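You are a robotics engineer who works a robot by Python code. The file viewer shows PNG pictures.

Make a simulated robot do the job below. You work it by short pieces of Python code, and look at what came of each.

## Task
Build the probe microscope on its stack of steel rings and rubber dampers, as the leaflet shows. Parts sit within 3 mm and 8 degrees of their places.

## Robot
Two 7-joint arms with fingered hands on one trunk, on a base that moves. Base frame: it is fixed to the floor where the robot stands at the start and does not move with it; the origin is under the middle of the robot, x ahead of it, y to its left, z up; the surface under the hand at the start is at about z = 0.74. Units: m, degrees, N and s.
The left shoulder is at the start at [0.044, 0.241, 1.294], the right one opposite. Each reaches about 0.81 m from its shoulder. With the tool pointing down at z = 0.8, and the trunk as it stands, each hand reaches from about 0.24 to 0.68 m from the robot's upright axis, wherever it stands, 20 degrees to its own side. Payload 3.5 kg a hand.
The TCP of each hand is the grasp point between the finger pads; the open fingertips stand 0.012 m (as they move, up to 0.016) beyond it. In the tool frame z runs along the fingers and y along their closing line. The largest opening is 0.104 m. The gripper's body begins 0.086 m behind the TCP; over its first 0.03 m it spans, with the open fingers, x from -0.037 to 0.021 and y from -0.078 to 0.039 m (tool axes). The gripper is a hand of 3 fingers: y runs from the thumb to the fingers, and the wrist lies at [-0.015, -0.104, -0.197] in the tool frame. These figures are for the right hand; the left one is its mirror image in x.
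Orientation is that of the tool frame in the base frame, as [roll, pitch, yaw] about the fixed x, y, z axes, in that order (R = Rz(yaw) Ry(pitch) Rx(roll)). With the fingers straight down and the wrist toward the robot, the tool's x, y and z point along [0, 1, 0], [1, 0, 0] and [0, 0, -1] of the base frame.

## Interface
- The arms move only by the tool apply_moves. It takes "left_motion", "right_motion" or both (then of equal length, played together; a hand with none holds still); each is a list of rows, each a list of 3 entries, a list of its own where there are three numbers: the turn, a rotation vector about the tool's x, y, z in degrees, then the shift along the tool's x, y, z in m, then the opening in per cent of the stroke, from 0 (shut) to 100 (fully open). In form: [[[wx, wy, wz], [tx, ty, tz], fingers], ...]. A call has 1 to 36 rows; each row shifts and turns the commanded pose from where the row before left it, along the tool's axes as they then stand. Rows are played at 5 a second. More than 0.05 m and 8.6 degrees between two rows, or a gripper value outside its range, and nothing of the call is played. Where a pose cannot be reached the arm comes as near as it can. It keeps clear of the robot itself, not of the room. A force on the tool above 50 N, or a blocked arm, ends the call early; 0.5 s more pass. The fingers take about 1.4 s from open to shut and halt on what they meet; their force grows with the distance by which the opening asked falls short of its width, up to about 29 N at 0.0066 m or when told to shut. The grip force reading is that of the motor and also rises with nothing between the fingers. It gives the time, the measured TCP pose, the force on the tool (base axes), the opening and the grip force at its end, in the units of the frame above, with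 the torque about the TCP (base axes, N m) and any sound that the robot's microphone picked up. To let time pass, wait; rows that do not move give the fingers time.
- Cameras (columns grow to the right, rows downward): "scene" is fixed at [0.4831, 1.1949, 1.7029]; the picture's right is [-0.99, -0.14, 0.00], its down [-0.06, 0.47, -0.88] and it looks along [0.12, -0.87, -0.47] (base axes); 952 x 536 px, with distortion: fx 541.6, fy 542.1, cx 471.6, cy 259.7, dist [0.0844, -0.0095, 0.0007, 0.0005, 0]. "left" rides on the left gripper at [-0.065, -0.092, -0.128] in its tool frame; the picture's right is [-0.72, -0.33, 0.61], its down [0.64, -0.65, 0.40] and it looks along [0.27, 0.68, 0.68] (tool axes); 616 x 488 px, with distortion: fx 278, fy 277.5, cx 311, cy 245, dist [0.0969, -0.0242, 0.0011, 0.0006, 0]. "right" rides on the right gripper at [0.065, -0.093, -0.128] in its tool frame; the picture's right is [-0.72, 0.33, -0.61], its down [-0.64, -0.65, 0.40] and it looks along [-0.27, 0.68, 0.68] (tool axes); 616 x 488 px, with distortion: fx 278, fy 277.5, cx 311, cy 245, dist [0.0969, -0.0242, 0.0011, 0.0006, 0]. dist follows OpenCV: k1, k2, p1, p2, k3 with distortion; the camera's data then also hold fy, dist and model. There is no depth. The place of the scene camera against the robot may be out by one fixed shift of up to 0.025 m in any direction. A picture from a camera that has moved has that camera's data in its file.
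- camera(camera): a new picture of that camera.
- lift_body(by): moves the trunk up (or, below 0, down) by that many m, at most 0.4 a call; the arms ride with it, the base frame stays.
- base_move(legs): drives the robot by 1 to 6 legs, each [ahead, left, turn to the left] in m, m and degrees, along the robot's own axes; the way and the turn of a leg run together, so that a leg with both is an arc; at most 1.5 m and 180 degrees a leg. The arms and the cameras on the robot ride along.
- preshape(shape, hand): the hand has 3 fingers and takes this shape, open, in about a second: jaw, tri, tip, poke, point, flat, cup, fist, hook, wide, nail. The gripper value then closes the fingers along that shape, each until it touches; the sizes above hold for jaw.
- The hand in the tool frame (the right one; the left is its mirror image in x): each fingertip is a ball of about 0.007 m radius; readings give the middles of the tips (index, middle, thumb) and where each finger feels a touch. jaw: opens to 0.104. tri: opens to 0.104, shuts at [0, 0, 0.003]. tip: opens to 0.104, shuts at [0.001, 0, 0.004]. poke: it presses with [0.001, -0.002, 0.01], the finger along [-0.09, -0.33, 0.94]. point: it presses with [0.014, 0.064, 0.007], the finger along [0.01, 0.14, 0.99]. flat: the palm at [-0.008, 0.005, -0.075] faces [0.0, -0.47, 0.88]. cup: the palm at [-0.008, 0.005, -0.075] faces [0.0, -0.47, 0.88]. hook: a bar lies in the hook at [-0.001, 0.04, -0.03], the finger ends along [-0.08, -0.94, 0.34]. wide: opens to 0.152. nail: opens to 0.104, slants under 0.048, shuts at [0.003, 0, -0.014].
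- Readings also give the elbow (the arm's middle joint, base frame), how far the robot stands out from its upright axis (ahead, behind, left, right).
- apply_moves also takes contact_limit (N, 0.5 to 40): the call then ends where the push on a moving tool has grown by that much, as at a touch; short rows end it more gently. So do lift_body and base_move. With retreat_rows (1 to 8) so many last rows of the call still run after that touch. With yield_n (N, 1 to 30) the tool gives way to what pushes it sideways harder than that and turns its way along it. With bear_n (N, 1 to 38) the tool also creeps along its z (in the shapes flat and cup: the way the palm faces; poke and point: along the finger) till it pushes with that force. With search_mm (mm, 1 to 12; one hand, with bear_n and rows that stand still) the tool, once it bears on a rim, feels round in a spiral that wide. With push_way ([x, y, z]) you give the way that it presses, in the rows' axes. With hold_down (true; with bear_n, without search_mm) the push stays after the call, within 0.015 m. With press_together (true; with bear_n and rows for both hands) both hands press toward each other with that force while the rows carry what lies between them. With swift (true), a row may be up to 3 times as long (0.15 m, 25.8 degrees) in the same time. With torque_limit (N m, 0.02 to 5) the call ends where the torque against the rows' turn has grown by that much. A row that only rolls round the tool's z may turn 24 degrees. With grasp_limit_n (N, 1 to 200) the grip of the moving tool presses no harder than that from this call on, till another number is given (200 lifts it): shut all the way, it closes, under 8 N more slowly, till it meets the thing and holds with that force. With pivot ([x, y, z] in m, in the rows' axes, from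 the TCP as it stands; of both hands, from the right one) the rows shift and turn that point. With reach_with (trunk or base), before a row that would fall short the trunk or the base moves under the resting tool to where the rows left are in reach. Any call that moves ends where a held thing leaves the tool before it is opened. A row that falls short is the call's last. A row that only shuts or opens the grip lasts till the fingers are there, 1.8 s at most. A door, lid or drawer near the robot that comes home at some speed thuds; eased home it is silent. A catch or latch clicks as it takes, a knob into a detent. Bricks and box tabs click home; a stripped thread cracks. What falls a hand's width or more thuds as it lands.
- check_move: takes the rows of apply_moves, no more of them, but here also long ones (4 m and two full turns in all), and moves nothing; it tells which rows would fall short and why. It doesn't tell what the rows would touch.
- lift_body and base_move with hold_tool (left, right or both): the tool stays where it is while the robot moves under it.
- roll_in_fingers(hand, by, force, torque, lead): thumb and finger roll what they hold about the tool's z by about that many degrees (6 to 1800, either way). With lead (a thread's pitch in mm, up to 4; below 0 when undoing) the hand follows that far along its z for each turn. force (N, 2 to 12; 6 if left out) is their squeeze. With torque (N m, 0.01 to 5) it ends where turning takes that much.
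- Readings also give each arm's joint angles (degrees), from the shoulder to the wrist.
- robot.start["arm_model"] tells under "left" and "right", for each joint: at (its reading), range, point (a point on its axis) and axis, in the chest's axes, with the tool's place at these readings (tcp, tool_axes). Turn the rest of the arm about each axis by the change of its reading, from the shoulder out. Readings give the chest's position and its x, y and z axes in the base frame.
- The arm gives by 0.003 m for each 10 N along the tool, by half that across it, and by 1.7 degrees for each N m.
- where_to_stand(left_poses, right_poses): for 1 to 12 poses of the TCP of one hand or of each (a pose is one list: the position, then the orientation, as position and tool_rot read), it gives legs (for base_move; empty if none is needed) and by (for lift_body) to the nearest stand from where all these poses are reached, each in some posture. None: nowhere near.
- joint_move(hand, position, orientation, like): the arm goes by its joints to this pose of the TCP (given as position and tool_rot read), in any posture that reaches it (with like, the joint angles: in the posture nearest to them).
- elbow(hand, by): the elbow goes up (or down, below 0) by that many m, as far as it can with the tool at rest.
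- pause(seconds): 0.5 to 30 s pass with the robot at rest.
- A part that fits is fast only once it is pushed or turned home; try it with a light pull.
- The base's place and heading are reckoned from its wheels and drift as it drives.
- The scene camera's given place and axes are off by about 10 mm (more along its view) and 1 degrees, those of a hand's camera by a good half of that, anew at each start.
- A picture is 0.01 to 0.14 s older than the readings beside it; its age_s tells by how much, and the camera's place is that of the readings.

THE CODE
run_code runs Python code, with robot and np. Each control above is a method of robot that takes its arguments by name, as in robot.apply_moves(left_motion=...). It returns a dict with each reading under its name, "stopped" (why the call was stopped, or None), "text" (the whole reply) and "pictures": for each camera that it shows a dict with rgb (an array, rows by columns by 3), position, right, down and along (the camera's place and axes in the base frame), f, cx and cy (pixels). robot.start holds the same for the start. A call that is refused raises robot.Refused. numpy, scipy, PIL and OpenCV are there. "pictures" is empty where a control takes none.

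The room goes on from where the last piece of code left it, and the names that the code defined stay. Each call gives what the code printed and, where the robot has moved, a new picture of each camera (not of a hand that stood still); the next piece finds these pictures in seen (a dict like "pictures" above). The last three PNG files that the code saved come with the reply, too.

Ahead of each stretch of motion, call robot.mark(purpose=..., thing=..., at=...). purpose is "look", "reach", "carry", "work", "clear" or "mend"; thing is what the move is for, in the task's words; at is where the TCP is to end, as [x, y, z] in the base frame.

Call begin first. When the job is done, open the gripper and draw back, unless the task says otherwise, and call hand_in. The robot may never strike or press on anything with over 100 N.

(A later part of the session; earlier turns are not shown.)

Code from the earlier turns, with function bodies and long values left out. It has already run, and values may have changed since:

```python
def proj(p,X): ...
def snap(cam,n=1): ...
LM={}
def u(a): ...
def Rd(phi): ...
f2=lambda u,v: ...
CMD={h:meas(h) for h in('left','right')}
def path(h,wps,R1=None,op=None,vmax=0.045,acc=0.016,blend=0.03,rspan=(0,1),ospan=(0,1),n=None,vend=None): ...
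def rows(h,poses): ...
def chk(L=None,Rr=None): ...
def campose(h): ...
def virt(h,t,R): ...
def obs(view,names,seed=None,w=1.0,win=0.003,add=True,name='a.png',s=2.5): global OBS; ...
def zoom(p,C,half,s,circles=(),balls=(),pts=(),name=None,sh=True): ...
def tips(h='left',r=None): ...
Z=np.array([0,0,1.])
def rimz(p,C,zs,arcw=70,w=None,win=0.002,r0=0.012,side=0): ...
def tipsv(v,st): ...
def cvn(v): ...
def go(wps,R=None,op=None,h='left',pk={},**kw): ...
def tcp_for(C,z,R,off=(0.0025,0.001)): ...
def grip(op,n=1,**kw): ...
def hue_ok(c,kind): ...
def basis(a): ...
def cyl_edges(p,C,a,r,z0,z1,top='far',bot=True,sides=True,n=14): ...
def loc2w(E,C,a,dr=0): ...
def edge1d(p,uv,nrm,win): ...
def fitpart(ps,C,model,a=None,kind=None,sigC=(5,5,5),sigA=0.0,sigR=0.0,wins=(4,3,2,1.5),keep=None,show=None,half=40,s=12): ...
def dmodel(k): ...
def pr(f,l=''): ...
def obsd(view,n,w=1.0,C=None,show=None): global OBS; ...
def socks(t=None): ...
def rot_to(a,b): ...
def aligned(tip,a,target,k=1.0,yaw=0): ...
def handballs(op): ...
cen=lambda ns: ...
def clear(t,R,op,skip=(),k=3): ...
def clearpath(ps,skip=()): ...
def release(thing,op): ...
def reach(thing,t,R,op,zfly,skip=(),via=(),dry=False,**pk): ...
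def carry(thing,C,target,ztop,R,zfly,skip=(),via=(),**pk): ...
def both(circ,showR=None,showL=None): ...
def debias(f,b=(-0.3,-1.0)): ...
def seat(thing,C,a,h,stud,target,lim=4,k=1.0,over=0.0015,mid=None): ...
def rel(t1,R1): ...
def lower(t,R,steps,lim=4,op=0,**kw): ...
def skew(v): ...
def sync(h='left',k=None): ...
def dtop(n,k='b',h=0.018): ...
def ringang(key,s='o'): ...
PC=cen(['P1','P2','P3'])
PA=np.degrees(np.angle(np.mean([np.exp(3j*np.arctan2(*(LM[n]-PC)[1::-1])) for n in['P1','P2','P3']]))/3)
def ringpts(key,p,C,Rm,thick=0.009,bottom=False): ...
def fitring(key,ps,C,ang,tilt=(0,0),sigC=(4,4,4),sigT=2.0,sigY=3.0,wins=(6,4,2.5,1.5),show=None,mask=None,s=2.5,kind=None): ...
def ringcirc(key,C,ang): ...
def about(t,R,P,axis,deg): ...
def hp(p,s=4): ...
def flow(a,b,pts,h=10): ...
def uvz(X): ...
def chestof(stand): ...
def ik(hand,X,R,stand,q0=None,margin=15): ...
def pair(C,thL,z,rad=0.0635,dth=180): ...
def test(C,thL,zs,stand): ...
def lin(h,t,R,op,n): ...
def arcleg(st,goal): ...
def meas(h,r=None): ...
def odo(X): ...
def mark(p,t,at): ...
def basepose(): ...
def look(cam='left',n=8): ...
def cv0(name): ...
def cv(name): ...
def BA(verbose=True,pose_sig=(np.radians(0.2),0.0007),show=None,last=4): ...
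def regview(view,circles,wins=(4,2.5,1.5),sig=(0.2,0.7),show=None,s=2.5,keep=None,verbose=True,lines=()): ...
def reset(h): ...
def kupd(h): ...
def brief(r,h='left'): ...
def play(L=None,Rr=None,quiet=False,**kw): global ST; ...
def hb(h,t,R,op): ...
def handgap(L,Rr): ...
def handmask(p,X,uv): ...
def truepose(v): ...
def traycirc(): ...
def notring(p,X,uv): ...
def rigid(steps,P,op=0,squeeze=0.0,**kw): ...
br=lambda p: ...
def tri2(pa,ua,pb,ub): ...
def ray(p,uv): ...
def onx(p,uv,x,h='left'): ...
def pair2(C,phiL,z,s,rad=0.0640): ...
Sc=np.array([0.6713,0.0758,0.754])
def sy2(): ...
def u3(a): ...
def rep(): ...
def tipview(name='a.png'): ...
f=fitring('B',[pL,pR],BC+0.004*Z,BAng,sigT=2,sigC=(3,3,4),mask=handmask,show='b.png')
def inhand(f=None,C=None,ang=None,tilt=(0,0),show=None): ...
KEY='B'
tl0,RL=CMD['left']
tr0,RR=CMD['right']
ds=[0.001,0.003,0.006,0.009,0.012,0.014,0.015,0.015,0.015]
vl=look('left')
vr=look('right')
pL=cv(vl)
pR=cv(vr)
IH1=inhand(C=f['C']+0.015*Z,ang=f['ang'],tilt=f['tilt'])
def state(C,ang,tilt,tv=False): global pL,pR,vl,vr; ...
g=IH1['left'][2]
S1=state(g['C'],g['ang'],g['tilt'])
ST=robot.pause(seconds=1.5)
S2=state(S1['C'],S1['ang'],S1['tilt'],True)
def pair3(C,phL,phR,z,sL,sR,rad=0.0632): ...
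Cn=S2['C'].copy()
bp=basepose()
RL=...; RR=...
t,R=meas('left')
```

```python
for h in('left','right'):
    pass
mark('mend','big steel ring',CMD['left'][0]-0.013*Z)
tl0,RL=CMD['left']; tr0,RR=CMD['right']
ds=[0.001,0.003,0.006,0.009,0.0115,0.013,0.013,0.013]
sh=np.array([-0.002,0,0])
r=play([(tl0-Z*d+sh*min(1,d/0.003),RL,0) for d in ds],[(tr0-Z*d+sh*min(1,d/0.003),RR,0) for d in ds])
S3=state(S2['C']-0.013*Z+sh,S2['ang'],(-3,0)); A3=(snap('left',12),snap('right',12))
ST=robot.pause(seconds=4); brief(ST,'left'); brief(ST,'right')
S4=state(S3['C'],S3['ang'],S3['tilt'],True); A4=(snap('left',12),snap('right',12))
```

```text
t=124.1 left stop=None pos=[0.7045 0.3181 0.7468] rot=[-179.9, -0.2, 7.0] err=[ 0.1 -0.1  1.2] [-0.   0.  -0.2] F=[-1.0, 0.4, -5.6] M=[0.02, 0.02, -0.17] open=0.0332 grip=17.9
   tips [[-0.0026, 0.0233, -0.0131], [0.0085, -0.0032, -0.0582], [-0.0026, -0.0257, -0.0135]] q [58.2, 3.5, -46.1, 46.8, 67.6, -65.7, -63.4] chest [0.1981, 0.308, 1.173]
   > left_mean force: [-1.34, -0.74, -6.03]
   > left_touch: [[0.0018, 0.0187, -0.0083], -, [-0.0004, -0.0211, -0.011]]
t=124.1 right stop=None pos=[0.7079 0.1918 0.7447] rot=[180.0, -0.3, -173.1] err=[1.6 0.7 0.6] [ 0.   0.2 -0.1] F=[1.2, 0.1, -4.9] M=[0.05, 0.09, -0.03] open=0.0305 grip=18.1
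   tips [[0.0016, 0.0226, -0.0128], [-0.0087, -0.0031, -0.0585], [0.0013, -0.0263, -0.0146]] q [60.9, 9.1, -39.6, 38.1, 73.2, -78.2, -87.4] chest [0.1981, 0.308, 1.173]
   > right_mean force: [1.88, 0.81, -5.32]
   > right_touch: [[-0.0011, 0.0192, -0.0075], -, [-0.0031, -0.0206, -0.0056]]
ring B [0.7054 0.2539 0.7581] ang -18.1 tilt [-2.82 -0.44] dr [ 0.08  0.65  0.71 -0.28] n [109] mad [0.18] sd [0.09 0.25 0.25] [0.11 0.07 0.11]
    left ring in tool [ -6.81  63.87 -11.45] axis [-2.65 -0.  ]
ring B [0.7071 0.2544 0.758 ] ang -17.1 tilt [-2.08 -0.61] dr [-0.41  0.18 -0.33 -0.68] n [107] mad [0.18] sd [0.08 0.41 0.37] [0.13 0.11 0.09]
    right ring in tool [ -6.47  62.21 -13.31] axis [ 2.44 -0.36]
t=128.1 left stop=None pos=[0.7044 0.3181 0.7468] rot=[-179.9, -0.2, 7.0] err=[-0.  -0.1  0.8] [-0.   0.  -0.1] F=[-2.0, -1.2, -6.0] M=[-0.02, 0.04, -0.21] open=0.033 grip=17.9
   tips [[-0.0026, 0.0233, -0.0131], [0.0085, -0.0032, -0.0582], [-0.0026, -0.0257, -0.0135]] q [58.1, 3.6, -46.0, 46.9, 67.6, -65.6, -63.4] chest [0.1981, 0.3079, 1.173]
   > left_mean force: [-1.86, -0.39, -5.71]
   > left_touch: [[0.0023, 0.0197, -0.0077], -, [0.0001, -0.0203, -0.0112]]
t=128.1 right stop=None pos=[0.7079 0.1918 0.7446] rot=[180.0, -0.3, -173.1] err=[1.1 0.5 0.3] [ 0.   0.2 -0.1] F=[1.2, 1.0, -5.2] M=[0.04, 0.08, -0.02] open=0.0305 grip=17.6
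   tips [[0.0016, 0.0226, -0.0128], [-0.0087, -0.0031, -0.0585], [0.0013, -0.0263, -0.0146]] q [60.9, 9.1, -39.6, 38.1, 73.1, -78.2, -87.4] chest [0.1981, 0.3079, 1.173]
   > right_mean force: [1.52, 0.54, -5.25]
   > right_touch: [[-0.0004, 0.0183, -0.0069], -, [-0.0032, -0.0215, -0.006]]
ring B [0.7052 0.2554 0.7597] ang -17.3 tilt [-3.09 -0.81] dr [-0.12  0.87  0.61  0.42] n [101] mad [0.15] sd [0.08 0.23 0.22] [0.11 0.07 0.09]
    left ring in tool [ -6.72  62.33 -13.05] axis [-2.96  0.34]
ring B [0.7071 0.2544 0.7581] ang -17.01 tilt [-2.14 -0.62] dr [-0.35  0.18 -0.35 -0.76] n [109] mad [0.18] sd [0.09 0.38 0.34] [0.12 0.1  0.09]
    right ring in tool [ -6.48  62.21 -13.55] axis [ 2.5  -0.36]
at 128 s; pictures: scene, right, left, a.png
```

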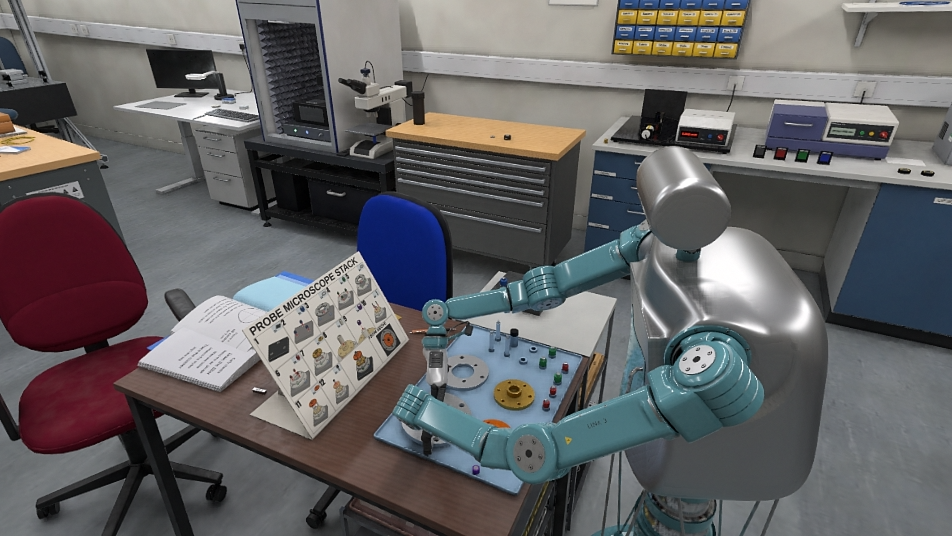

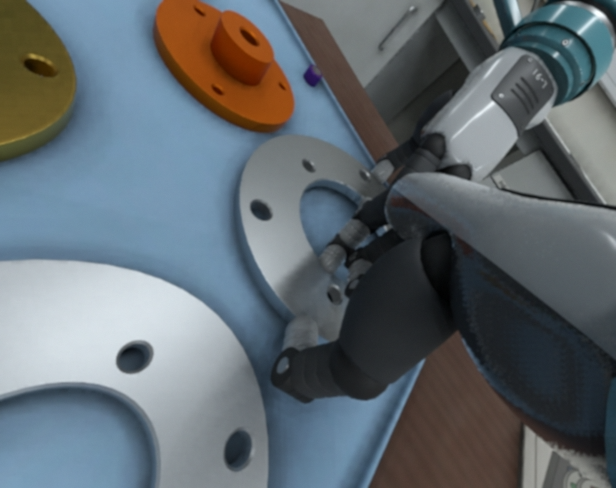

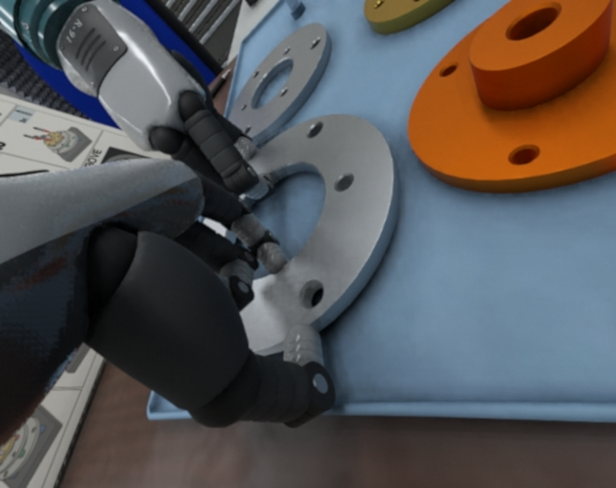

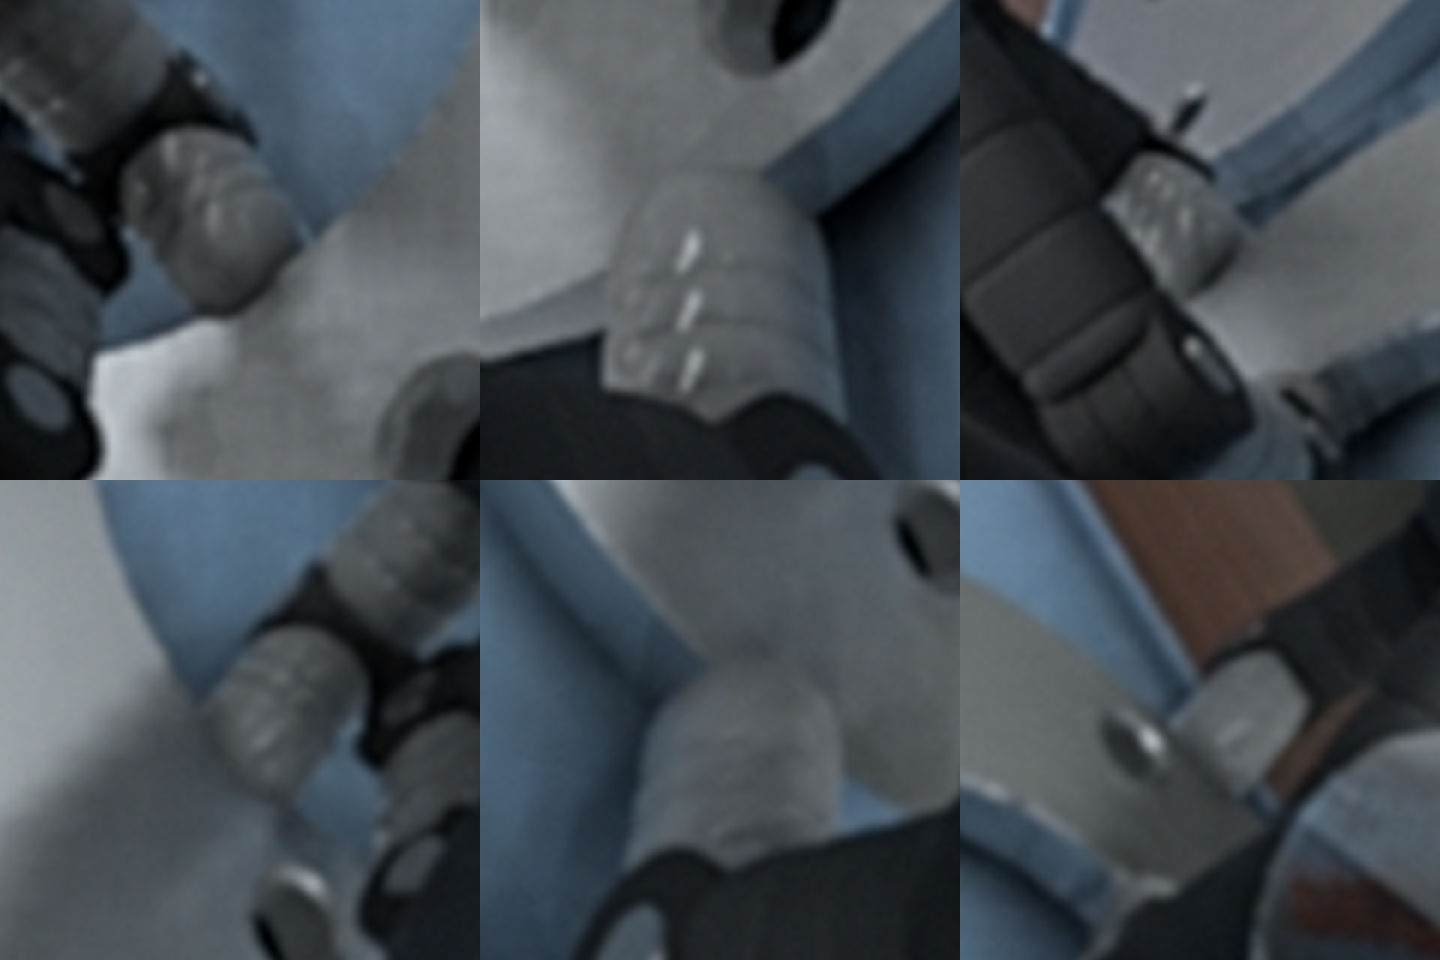

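```python
def holes(S,R=(0.072,0.057)):
    return [S['C']+R[0]*u3(S['ang']+120*k) for k in range(3)]+[S['C']+R[1]*u3(S['ang']+60+120*k) for k in range(3)]
H=holes(S4)
for a,b,p,idx in((A3[0],A4[0],pL,(1,2,4)),(A3[1],A4[1],pR,(1,2,4,5))):
    pts=proj(p,np.array(H)[list(idx)])
    try: print(pts.round(0),flow(a,b,pts,12).round(2))
    except Exception as ex: print(ex); print(flow(a['rgb'],b['rgb'],pts,12).round(2))
print('static refs',flow(A3[0],A4[0],[(524,155),(449,70),(320,382)],12).round(2),flow(A3[1],A4[1],[(134,357),(238,447),(286,366)],14).round(2))
```

```text
[[310. 294.]
 [310. 128.]
 [340. 180.]] [[-0.15 -0.05  1.  ]
 [ 0.18 -0.03  1.  ]
 [-0.06 -0.04  1.  ]]
[[364. 173.]
 [263. 206.]
 [309. 162.]
 [334. 292.]] [[ 0.02 -0.03  1.  ]
 [-0.   -0.02  1.  ]
 [ 0.02 -0.01  1.  ]
 [ 0.    0.02  1.  ]]
static refs [[-0.17  0.14  1.  ]
 [ 0.05  0.13  1.  ]
 [-0.13  0.01  1.  ]] [[-0.01 -0.09  1.  ]
 [-0.04  0.03  1.  ]
 [ 0.   -0.01  1.  ]]
at 128 s; pictures: none, as the robot has not moved
```

```python
tl0,RL=CMD['left']; tr0,RR=CMD['right']
fr_=[0.25,0.6,0.88,1,1]
L=[(tl0-Z*0.0084*k,RL,0) for k in fr_]+[(tl0-Z*0.0084,RL,46)]
Rr=[(tr0-Z*0.0063*k,RR,0) for k in fr_]+[(tr0-Z*0.0063,RR,46)]
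r=play(L,Rr)
vl=look('left'); vr=look('right'); pL=cv(vl); pR=cv(vr)
C0=np.r_[S4['C'][:2],0.754]
fl=fitring('B',[pL],C0,S4['ang'],sigT=0.1,sigC=(3,3,0.3),mask=handmask)
fr=fitring('B',[pR],C0,S4['ang'],sigT=0.1,sigC=(3,3,0.3),mask=handmask)
BC=np.r_[(fl['C'][:2]+fr['C'][:2])/2,0.754]; BAng=(fl['ang']+fr['ang'])/2; rep()
```

```text
t=130.6 left stop=None pos=[0.7039 0.3173 0.7399] rot=[-179.6, -0.4, 7.2] err=[-0.5 -0.9  2.3] [ 0.3 -0.1  0.1] F=[0.4, -0.1, 3.2] M=[0.11, 0.02, -0.01] open=0.0487 grip=0.1
   tips [[-0.0015, 0.0313, -0.014], [0.0082, -0.0043, -0.0473], [-0.0002, -0.0331, -0.012]] q [58.2, 2.9, -46.0, 45.1, 67.5, -64.7, -64.2] chest [0.197, 0.3076, 1.1744]
   > left_mean force: [-0.73, 0.07, 1.42]
   > left_touch: [-, -, [0.0032, -0.0496, -0.0112]]
t=130.6 right stop=None pos=[0.7054 0.1904 0.7397] rot=[-179.9, -0.2, -173.0] err=[-1.4 -0.9  1.7] [-0.   0.1 -0. ] F=[-1.7, 0.3, -0.2] M=[0.0, -0.03, 0.0] open=0.0481 grip=0.0
   tips [[0.0008, 0.0308, -0.0139], [-0.0088, -0.0038, -0.0477], [0.0009, -0.032, -0.0134]] q [60.7, 8.9, -39.6, 37.3, 73.1, -77.7, -88.2] chest [0.197, 0.3076, 1.1744]
   > right_mean force: [0.22, -0.22, 0.68]
ring B [0.705  0.254  0.7545] ang -17.77 tilt [0.06 0.2 ] dr [-0.47  0.03 -0.33 -0.37] n [111] mad [0.23] sd [0.08 0.21 0.17] [0.07 0.06 0.08]
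ring B [0.7049 0.2555 0.7543] ang -17.03 tilt [ 0.17 -0.12] dr [-0.1   0.27 -0.33 -0.44] n [109] mad [0.22] sd [0.08 0.27 0.2 ] [0.08 0.06 0.08]
left R [0.0313 0.0955] z [0.7537 0.7521]
right R [0.034  0.0962] z [0.7535 0.7532]
at 131 s; pictures: scene, right, left
```

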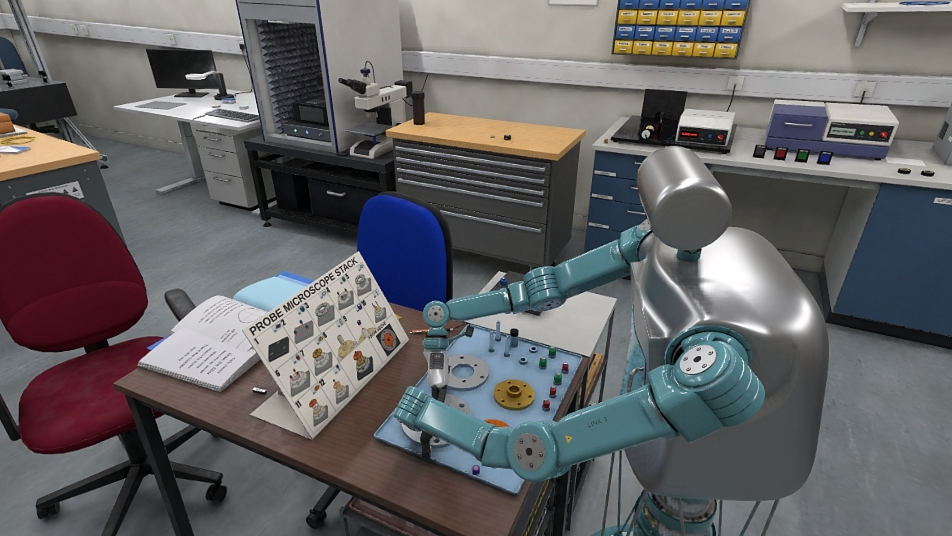

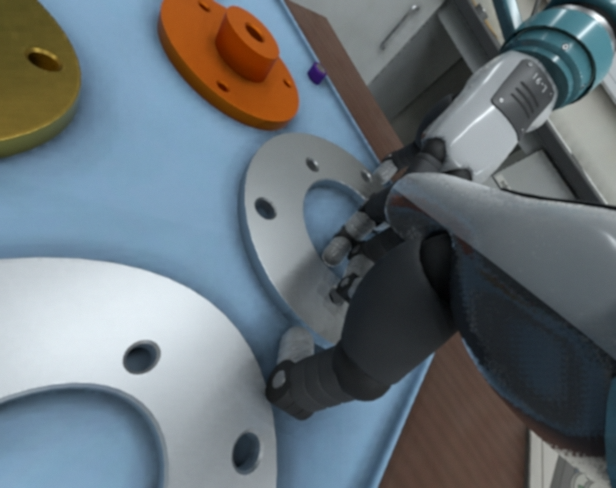

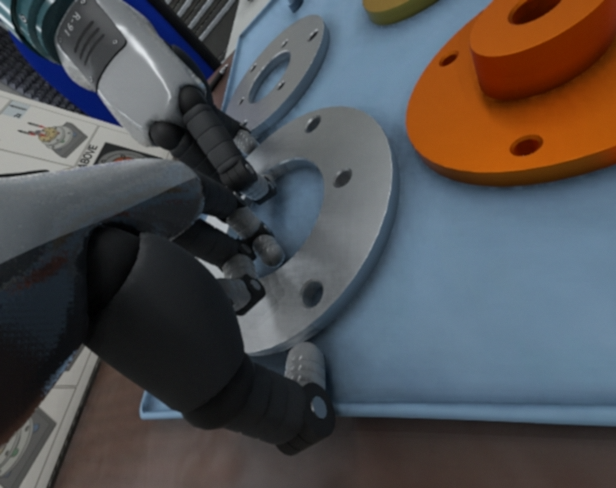

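```python
reset('left'); reset('right'); CMD['left']=(CMD['left'][0]-0.0007*Z,CMD['left'][1])
PHL=-78
(tl,RL),_=pair3(fl['C'],PHL,PHL+180,0.7400,0.010,0.0145,0.0637); _,(tr,RR)=pair3(fr['C'],PHL,PHL+180,0.7395,0.010,0.0145,0.0627)
print(tl-CMD['left'][0],tr-CMD['right'][0])
mark('reach','big steel ring',tl)
L=path('left',[(CMD['left'][0]+tl)/2+0.002*Z,tl],RL,46,n=4); Rr=path('right',[(CMD['right'][0]+tr)/2+0.001*Z,tr],RR,46,n=4)
print(robot.check_move(left_motion=rows('left',L),right_motion=rows('right',Rr))['text'])
r=play(L,Rr,quiet=True)
r=play([(tl,RL,46)]*5,[(tr,RR,46)]*5,bear_n=4)
rep()
vl=look('left'); vr=look('right'); pL=cv(vl); pR=cv(vr)
fl=fitring('B',[pL],BC,BAng,sigT=0.1,sigC=(3,3,0.3),mask=handmask)
fr=fitring('B',[pR],BC,BAng,sigT=0.1,sigC=(3,3,0.3),mask=handmask)
for h,f in(('left',fl),('right',fr)):
    t,R=meas(h); print(h,(R.T@(f['C']-t)*1e3).round(2))
```

```text
[-0.0017  0.0004  0.0008] [-0.0013  0.0016 -0.0002]
every row is in reach
left fingertips at the last pose, as now bent (base frame): [[0.71, 0.298, 0.755], [0.712, 0.335, 0.788], [0.697, 0.362, 0.753]]
right fingertips at the last pose, as now bent (base frame): [[0.699, 0.233, 0.754], [0.717, 0.201, 0.788], [0.713, 0.172, 0.754]]
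t=133.0 left stop=None pos=[0.701  0.3186 0.7383] rot=[-179.8, 0.3, 12.1] err=[-1.2  0.9 -1.7] [ 0.1  0.3 -0. ] F=[0.0, -0.1, 3.0] M=[0.07, 0.02, 0.01] open=0.0483 grip=0.1
   tips [[-0.0015, 0.0313, -0.014], [0.0082, -0.0043, -0.0473], [-0.0013, -0.0312, -0.0145]] q [56.1, 4.4, -46.0, 49.8, 64.9, -63.0, -57.0] chest [0.1965, 0.3079, 1.1744]
   > left_mean force: [-0.01, 0.79, 3.76]
   > left_touch: [-, -, [0.003, -0.0274, -0.0054]]
t=133.0 right stop=None pos=[0.7045 0.1921 0.7392] rot=[-179.9, -0.1, -167.5] err=[ 0.4  0.1 -0.3] [-0.1  0.1  0.4] F=[-0.4, 0.2, 4.8] M=[-0.1, -0.04, -0.02] open=0.0476 grip=0.0
   tips [[0.0008, 0.0308, -0.0139], [-0.0088, -0.0038, -0.0477], [0.0011, -0.031, -0.014]] q [64.1, 5.9, -40.1, 28.8, 73.6, -79.6, -96.4] chest [0.1965, 0.3079, 1.1744]
   > right_mean force: [0.19, -0.72, 3.92]
   > right_touch: [[0.0039, 0.0282, -0.0066], -, [-0.0031, -0.0257, -0.0062]]
left R [0.033  0.0948] z [0.7522 0.7529]
right R [0.0336 0.0932] z [0.753  0.7533]
ring B [0.7045 0.2554 0.7542] ang -17.71 tilt [0.03 0.21] dr [-0.48  0.1  -0.23 -0.17] n [109] mad [0.21] sd [0.09 0.17 0.16] [0.07 0.06 0.08]
ring B [0.7042 0.2535 0.7541] ang -17.16 tilt [ 0.15 -0.01] dr [-0.26 -0.01 -0.34 -0.24] n [102] mad [0.2] sd [0.08 0.27 0.21] [0.08 0.06 0.09]
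left [ -9.82  62.5  -16.06]
right [-12.81  59.99 -15.07]
at 133 s; pictures: scene, right, left
```

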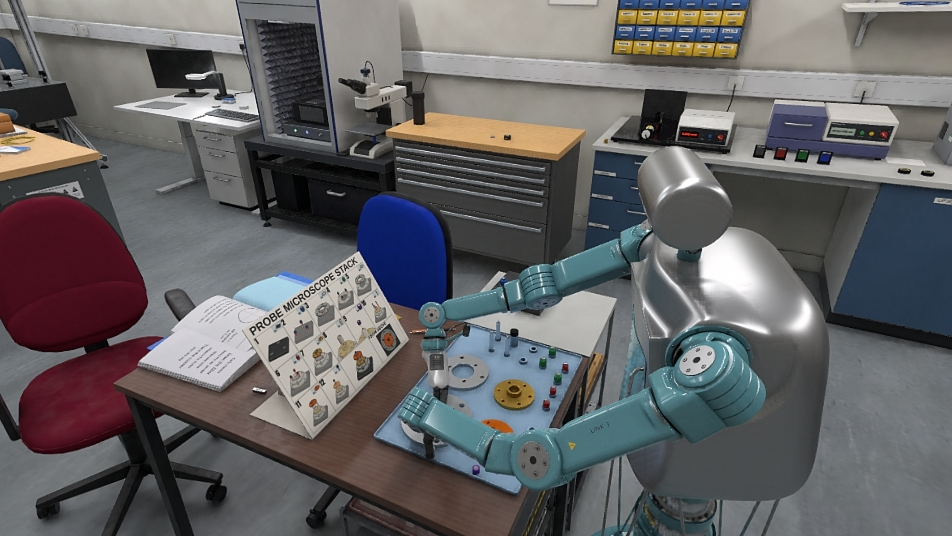

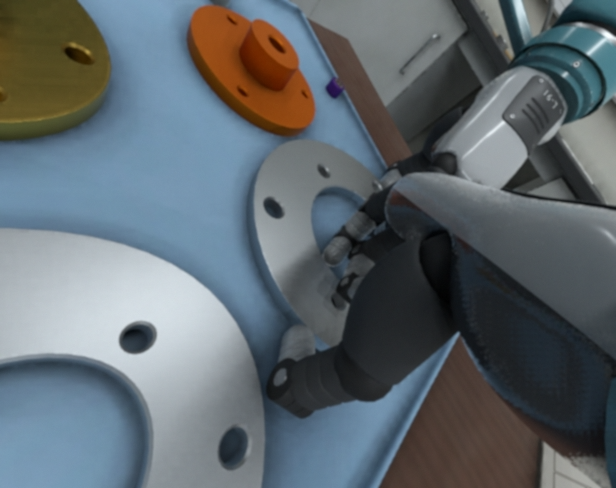

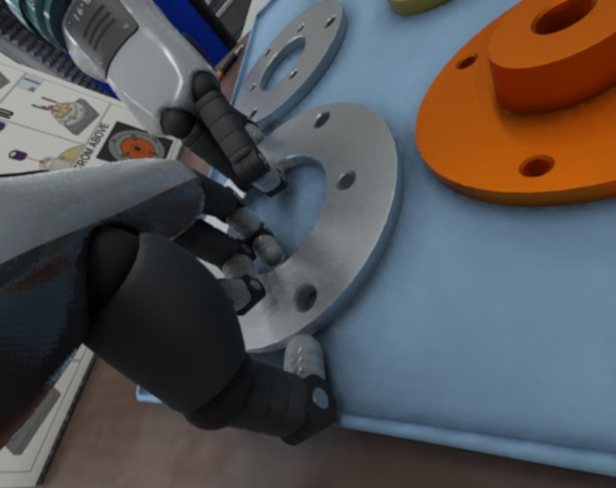

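```python
tl0,RL=CMD['left']; tr0,RR=CMD['right']
r=play([(tl0,RL,0)]*3,[(tr0,RR,0)]*3,bear_n=6,grasp_limit_n=6,quiet=True)
r=play([(tl0,RL,0)]*3,[(tr0,RR,0)]*3,bear_n=6,grasp_limit_n=18)
rep()
S5=state(BC,BAng,(0,0))
mark('carry','big steel ring',CMD['left'][0]+0.09*Z)
ds=[0.0015,0.0035,0.006,0.009,0.012,0.015,0.017,0.018,0.018]
r=play([(tl0+Z*d,RL,0) for d in ds],[(tr0+Z*d,RR,0) for d in ds])
S6=state(BC+0.012*Z,BAng,(0,0),True)
```

```text
t=135.8 left stop=None pos=[0.7008 0.3175 0.7382] rot=[-179.9, 0.3, 11.8] err=[-0.2 -1.1 -0.1] [-0.   0.2 -0.3] F=[-1.2, 1.4, 5.9] M=[0.1, -0.02, -0.18] open=0.0349 grip=17.7
   tips [[-0.0021, 0.0242, -0.014], [0.0086, -0.003, -0.0587], [-0.0009, -0.0267, -0.014]] q [55.9, 4.5, -46.0, 49.8, 65.1, -63.1, -57.5] chest [0.1965, 0.3072, 1.1757]
   > left_mean force: [-1.43, 0.4, 5.63]
   > left_touch: [[0.0019, 0.0189, -0.0083], -, [-0.0029, -0.0214, -0.0121]]
t=135.8 right stop=None pos=[0.7047 0.1913 0.7379] rot=[-180.0, 0.2, -168.0] err=[ 0.3 -0.8 -1.4] [ 0.1 -0.2 -0.3] F=[1.7, -4.3, 6.5] M=[-0.03, 0.05, -0.1] open=0.0343 grip=17.8
   tips [[0.0019, 0.0221, -0.0149], [-0.0087, -0.0036, -0.0587], [0.0023, -0.027, -0.0146]] q [64.0, 5.9, -40.0, 28.8, 73.5, -79.2, -96.3] chest [0.1965, 0.3072, 1.1757]
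   > right_mean force: [2.26, -2.78, 5.39]
   > right_touch: [[0.0036, 0.0183, -0.0068], -, [-0.0022, -0.0222, -0.0063]]
left R [0.0387 0.0894] z [0.7522 0.7523]
right R [0.0427 0.0904] z [0.7528 0.7525]
ring B [0.7054 0.2552 0.7541] ang -17.96 tilt [0.1  0.44] dr [-0.52  0.11 -0.23 -0.46] n [105] mad [0.21] sd [0.1  0.21 0.23] [0.12 0.07 0.09]
    left ring in tool [ -8.2   61.89 -16.  ] axis [-0.12 -0.51]
ring B [0.7062 0.2548 0.7545] ang -17.09 tilt [0.54 0.02] dr [-0.38  0.16 -0.4  -0.53] n [98] mad [0.16] sd [0.08 0.39 0.3 ] [0.13 0.09 0.1 ]
    right ring in tool [-14.6   61.81 -16.55] axis [-0.73 -0.09]
t=138.1 left stop=None pos=[0.701  0.3203 0.7514] rot=[179.7, 0.2, 11.8] err=[-0.   1.7 -4.9] [-0.4  0.  -0.3] F=[-3.5, 0.9, -4.2] M=[-0.1, 0.0, -0.21] open=0.0338 grip=18.3
   tips [[-0.0017, 0.0233, -0.0126], [0.0086, -0.003, -0.0587], [0.0, -0.0257, -0.0134]] q [55.6, 6.1, -45.6, 54.2, 64.9, -64.7, -55.2] chest [0.1984, 0.3082, 1.1748]
   > left_touch: [[0.0022, 0.0196, -0.0078], -, [-0.0031, -0.022, -0.0122]]
t=138.1 right stop=None pos=[0.7045 0.193  0.7536] rot=[-179.7, -0.2, -167.9] err=[ 0.1  0.9 -3.7] [-0.3  0.1 -0.2] F=[3.0, -2.2, -7.2] M=[-0.12, -0.02, -0.05] open=0.0325 grip=17.7
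   tips [[0.0014, 0.0224, -0.013], [-0.0087, -0.0036, -0.0587], [0.002, -0.0255, -0.0137]] q [62.6, 8.2, -39.9, 36.6, 73.0, -81.6, -91.2] chest [0.1984, 0.3082, 1.1748]
   > right_touch: [[0.0006, 0.02, -0.0084], -, [-0.0014, -0.0209, -0.0068]]
ring B [0.704  0.2565 0.7672] ang -18.32 tilt [2.13 1.24] dr [-0.29  0.49  0.01  0.06] n [109] mad [0.21] sd [0.11 0.25 0.21] [0.09 0.07 0.09]
    left ring in tool [-10.07  63.14 -15.47] axis [ 2.13 -0.49]
ring B [0.7056 0.2553 0.7677] ang -17.93 tilt [3.18 1.52] dr [-0.45  0.29 -0.47 -0.17] n [101] mad [0.2] sd [0.09 0.42 0.32] [0.12 0.09 0.1 ]
    right ring in tool [-13.96  60.63 -14.45] axis [-3.22  0.53]
at 138 s; pictures: scene, right, left, a.png
```

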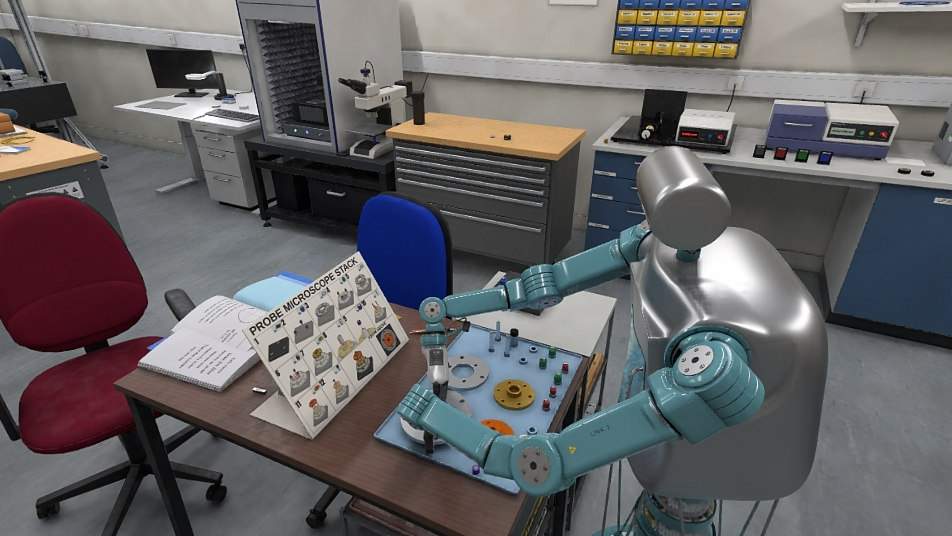

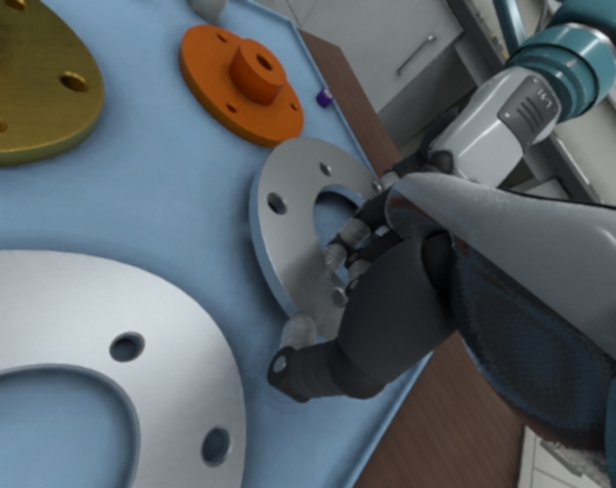

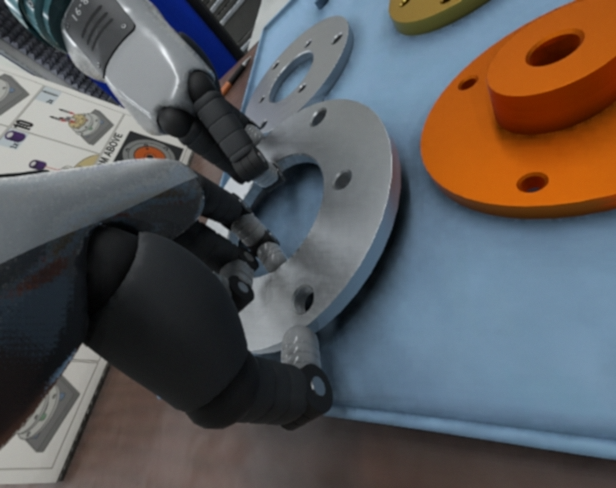

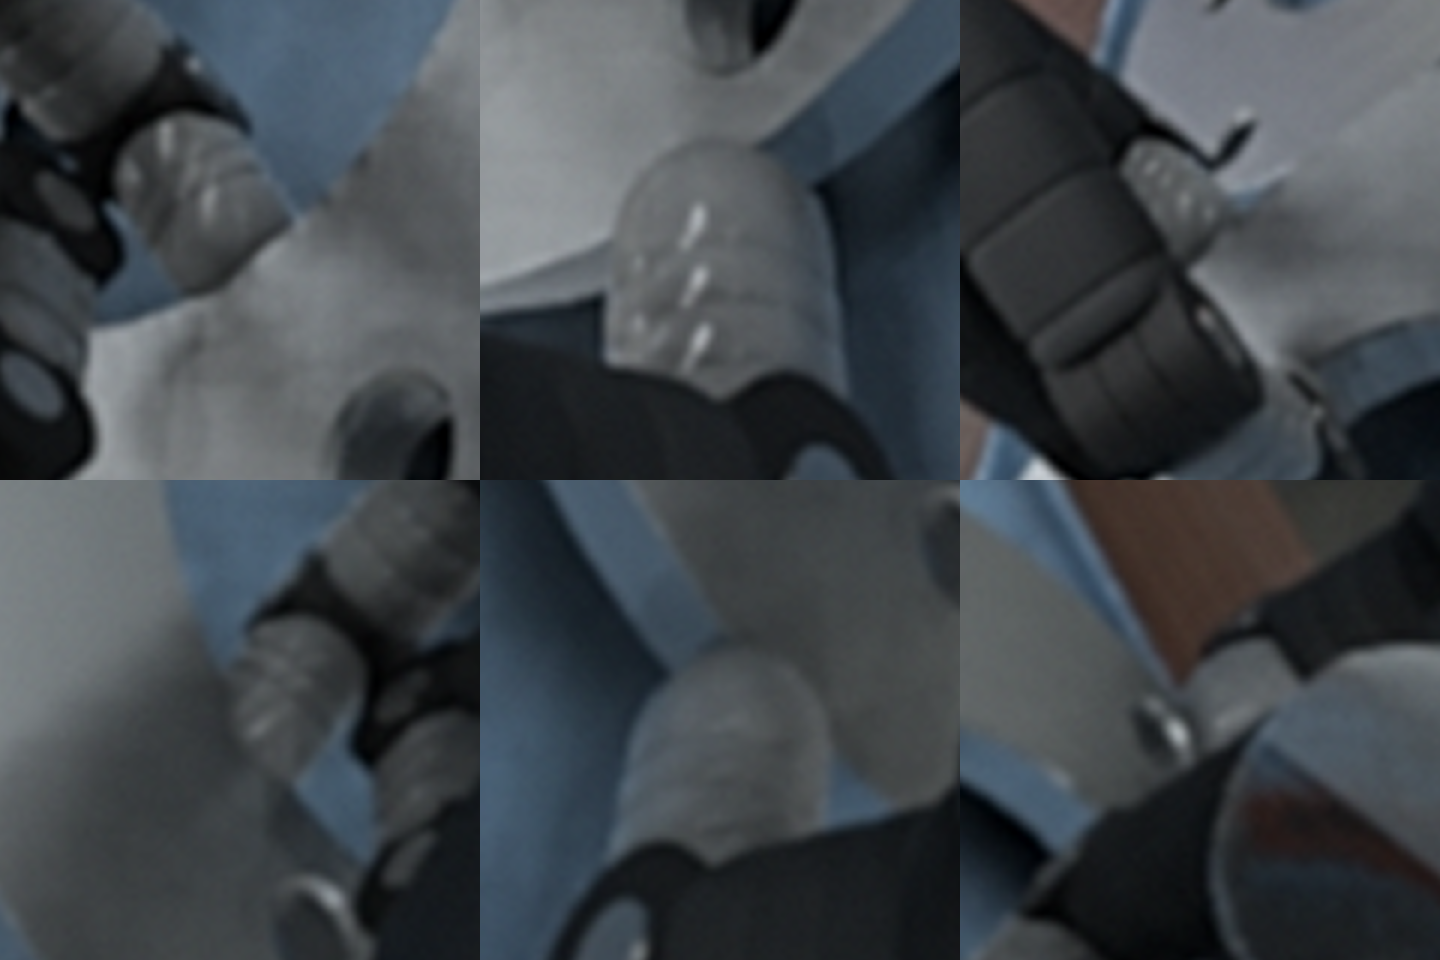

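```python
tl0,RL=CMD['left']; tr0,RR=CMD['right']
ks=[0.2,0.55,0.85,1,1]
r=play([(tl0+Z*0.0075*k,RL,0) for k in ks],[(tr0+Z*0.006*k,RR,0) for k in ks])
S7=state(S6['C']+0.0068*Z,S6['ang'],S6['tilt']); A3=(snap('left',8),snap('right',8))
ST=robot.pause(seconds=1.5); brief(ST,'left'); brief(ST,'right')
S8=state(S7['C'],S7['ang'],S7['tilt']); A4=(snap('left',8),snap('right',8))
H=holes(S8)
for a,b,p,idx in((A3[0],A4[0],pL,(1,2,4)),(A3[1],A4[1],pR,(1,2,4,5))):
    print(flow(a,b,proj(p,np.array(H)[list(idx)]),12).round(2))
```

```text
t=139.2 left stop=None pos=[0.7016 0.3215 0.7596] rot=[179.6, 0.1, 11.9] err=[0.6 1.2 0.7] [-0.4 -0.1 -0.2] F=[-2.7, -0.1, -5.4] M=[-0.08, 0.01, -0.25] open=0.0337 grip=18.2
   tips [[-0.0017, 0.0233, -0.0126], [0.0086, -0.003, -0.0587], [0.0, -0.0257, -0.0134]] q [55.7, 6.8, -45.6, 56.2, 64.7, -65.6, -53.7] chest [0.1984, 0.3083, 1.1748]
   > left_touch: [[0.0021, 0.0193, -0.0088], -, [-0.0029, -0.0214, -0.0125]]
t=139.2 right stop=None pos=[0.704  0.1933 0.759 ] rot=[-179.8, -0.1, -167.9] err=[-0.5  0.3 -0.6] [-0.1  0.  -0.1] F=[3.0, -0.5, -8.3] M=[-0.1, 0.0, -0.08] open=0.0325 grip=18.6
   tips [[0.0014, 0.0224, -0.013], [-0.0087, -0.0036, -0.0587], [0.002, -0.0255, -0.0137]] q [62.3, 8.9, -39.8, 39.0, 73.1, -82.3, -89.9] chest [0.1984, 0.3083, 1.1748]
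   > right_touch: [[0.0006, 0.0196, -0.0077], -, [-0.0009, -0.021, -0.0067]]
ring B [0.7048 0.2571 0.7737] ang -18.69 tilt [1.95 0.91] dr [-0.57 -0.2  -0.15 -0.49] n [108] mad [0.24] sd [0.1  0.22 0.2 ] [0.1  0.07 0.09]
    left ring in tool [-10.04  63.82 -13.6 ] axis [ 1.99 -0.1 ]
ring B [0.7048 0.2558 0.7752] ang -17.62 tilt [2.91 0.95] dr [ 0.14  0.24 -0.49 -0.67] n [97] mad [0.23] sd [0.09 0.41 0.31] [0.14 0.09 0.11]
    right ring in tool [-13.67  60.95 -16.49] axis [-2.94  0.13]
t=140.7 left stop=None pos=[0.7013 0.3213 0.7594] rot=[179.6, 0.1, 11.8] err=[0.1 0.5 0.2] [-0.3 -0.1 -0.2] F=[-3.0, 0.6, -4.8] M=[-0.07, -0.03, -0.26] open=0.0337 grip=18.5
   tips [[-0.0017, 0.0233, -0.0126], [0.0086, -0.003, -0.0587], [-0.001, -0.0266, -0.0137]] q [55.7, 6.7, -45.6, 56.1, 64.7, -65.6, -53.8] chest [0.1984, 0.3082, 1.1748]
   > left_mean force: [-3.04, -0.02, -5.05]
   > left_touch: [[0.002, 0.0194, -0.0075], -, [-0.0026, -0.0208, -0.012]]
t=140.7 right stop=None pos=[0.7042 0.1931 0.7588] rot=[-179.8, -0.1, -168.0] err=[-0.1 -0.  -0.5] [-0.1  0.  -0.2] F=[2.5, -0.7, -6.5] M=[-0.11, 0.02, -0.14] open=0.0323 grip=17.9
   tips [[0.0014, 0.0224, -0.013], [-0.0087, -0.0036, -0.0587], [0.002, -0.0255, -0.0137]] q [62.3, 8.9, -39.8, 39.0, 73.1, -82.3, -89.8] chest [0.1984, 0.3082, 1.1748]
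   > right_mean force: [2.79, -0.17, -7.1]
   > right_touch: [[0.0016, 0.02, -0.0079], -, [-0.0025, -0.0204, -0.0067]]
ring B [0.7045 0.2577 0.7743] ang -17.99 tilt [1.49 0.82] dr [-0.78  0.01 -0.27 -0.26] n [104] mad [0.23] sd [0.09 0.23 0.21] [0.11 0.08 0.1 ]
    left ring in tool [ -9.77  63.02 -14.43] axis [ 1.52 -0.1 ]
ring B [0.7049 0.2531 0.7778] ang -17.99 tilt [1.88 1.15] dr [-0.38  0.81  0.44 -0.08] n [85] mad [0.18] sd [0.07 0.35 0.28] [0.15 0.09 0.09]
    right ring in tool [-12.92  58.5  -19.26] axis [-1.97  0.53]
[[ 0.78 -0.46  0.98]
 [-0.63  0.64  1.  ]
 [-0.19  0.05  1.  ]]
[[-0.18 -0.24  0.97]
 [-0.67  0.46  1.  ]
 [-1.01 -0.5   1.  ]
 [ 0.24 -0.08  0.99]]
at 141 s; pictures: scene, right, left
```

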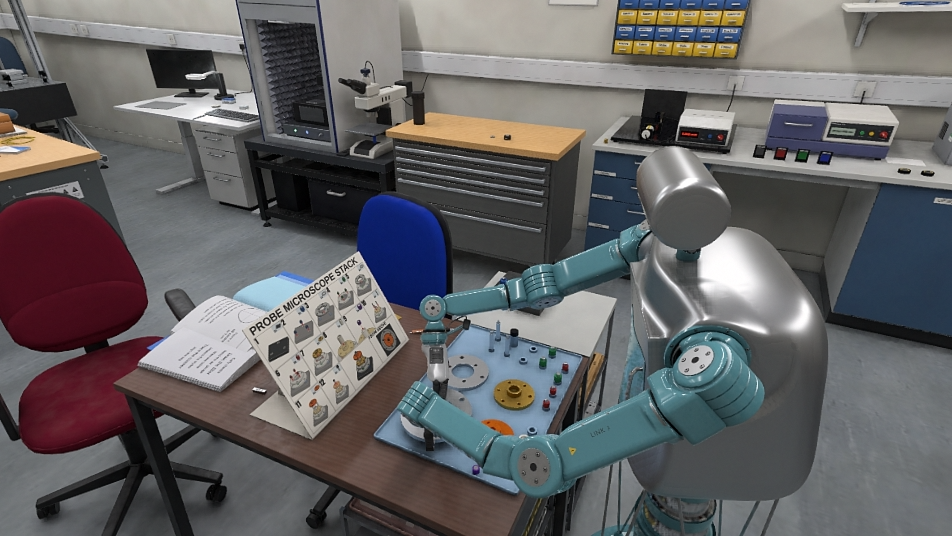

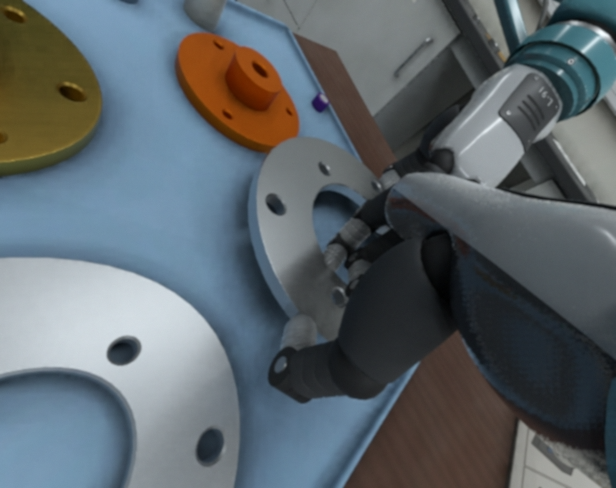

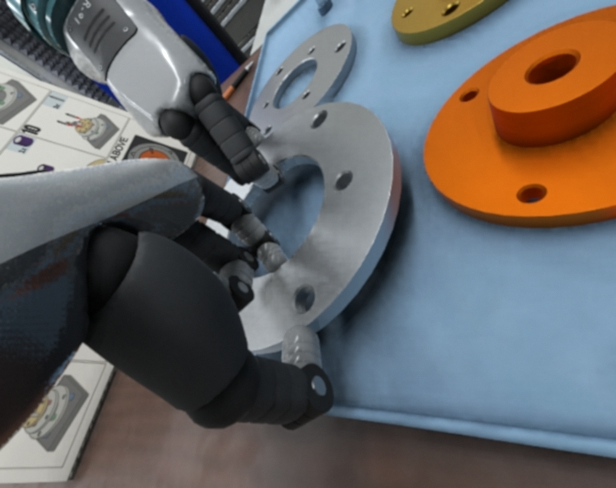

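```python
tl0,RL=CMD['left']; tr0,RR=CMD['right']
mark('carry','big steel ring',np.r_[PC[:2]+[0,0.064],0.777])
L=path('left',[tl0+0.068*Z],RL,0,vmax=0.011,acc=0.003); Rr=path('right',[tr0+0.0683*Z],RR,0,vmax=0.011,acc=0.003,n=len(L)); print(len(L))
r=play(L,Rr)
S9=state(S7['C']+0.068*Z,S7['ang'],(1,1),True)
print(basepose(),PC,PA)
```

```text
10
t=143.0 left stop=None pos=[0.7015 0.3205 0.8259] rot=[179.6, 0.1, 11.7] err=[ 0.3 -0.3 -1.3] [-0.3 -0.1 -0.3] F=[-3.7, 0.4, -4.2] M=[-0.03, 0.0, -0.31] open=0.0333 grip=17.5
   tips [[-0.0017, 0.0233, -0.0126], [0.0086, -0.003, -0.0587], [-0.0009, -0.0264, -0.0138]] q [58.9, 9.4, -44.5, 66.6, 64.5, -73.3, -45.0] chest [0.1984, 0.3082, 1.1748]
   > left_touch: [[0.0024, 0.0193, -0.0082], -, [-0.0028, -0.0225, -0.0117]]
t=143.0 right stop=None pos=[0.7058 0.193  0.8278] rot=[-179.5, -0.1, -168.0] err=[ 1.5 -0.1  0.2] [-0.4 -0.1 -0.2] F=[4.0, -0.3, -7.1] M=[-0.11, -0.02, -0.16] open=0.0323 grip=18.2
   tips [[0.0014, 0.0224, -0.013], [-0.0087, -0.0036, -0.0587], [0.002, -0.0255, -0.0137]] q [63.3, 13.0, -38.2, 53.6, 73.7, -89.7, -78.5] chest [0.1984, 0.3082, 1.1748]
   > right_touch: [[0.0008, 0.0201, -0.008], -, [-0.0016, -0.0199, -0.0075]]
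ring B [0.7054 0.2561 0.8414] ang -18.54 tilt [1.82 1.33] dr [-0.35  0.09 -0.49 -0.49] n [100] mad [0.29] sd [0.1  0.24 0.22] [0.13 0.07 0.1 ]
    left ring in tool [ -9.18  64.04 -15.07] axis [ 1.95 -0.54]
ring B [0.7042 0.2557 0.8425] ang -17.53 tilt [2.39 0.99] dr [-0.43  0.44 -0.22 -0.68] n [106] mad [0.2] sd [0.09 0.35 0.28] [0.11 0.08 0.09]
    right ring in tool [-11.27  61.56 -15.22] axis [-2.44 -0.02]
(np.float64(0.13937185691187481), np.float64(0.2985032159658477), np.float64(0.5598017652340772)) [ 0.5394 -0.358   0.766 ] -18.639497065103605
at 143 s; pictures: scene, right, left, a.png
```

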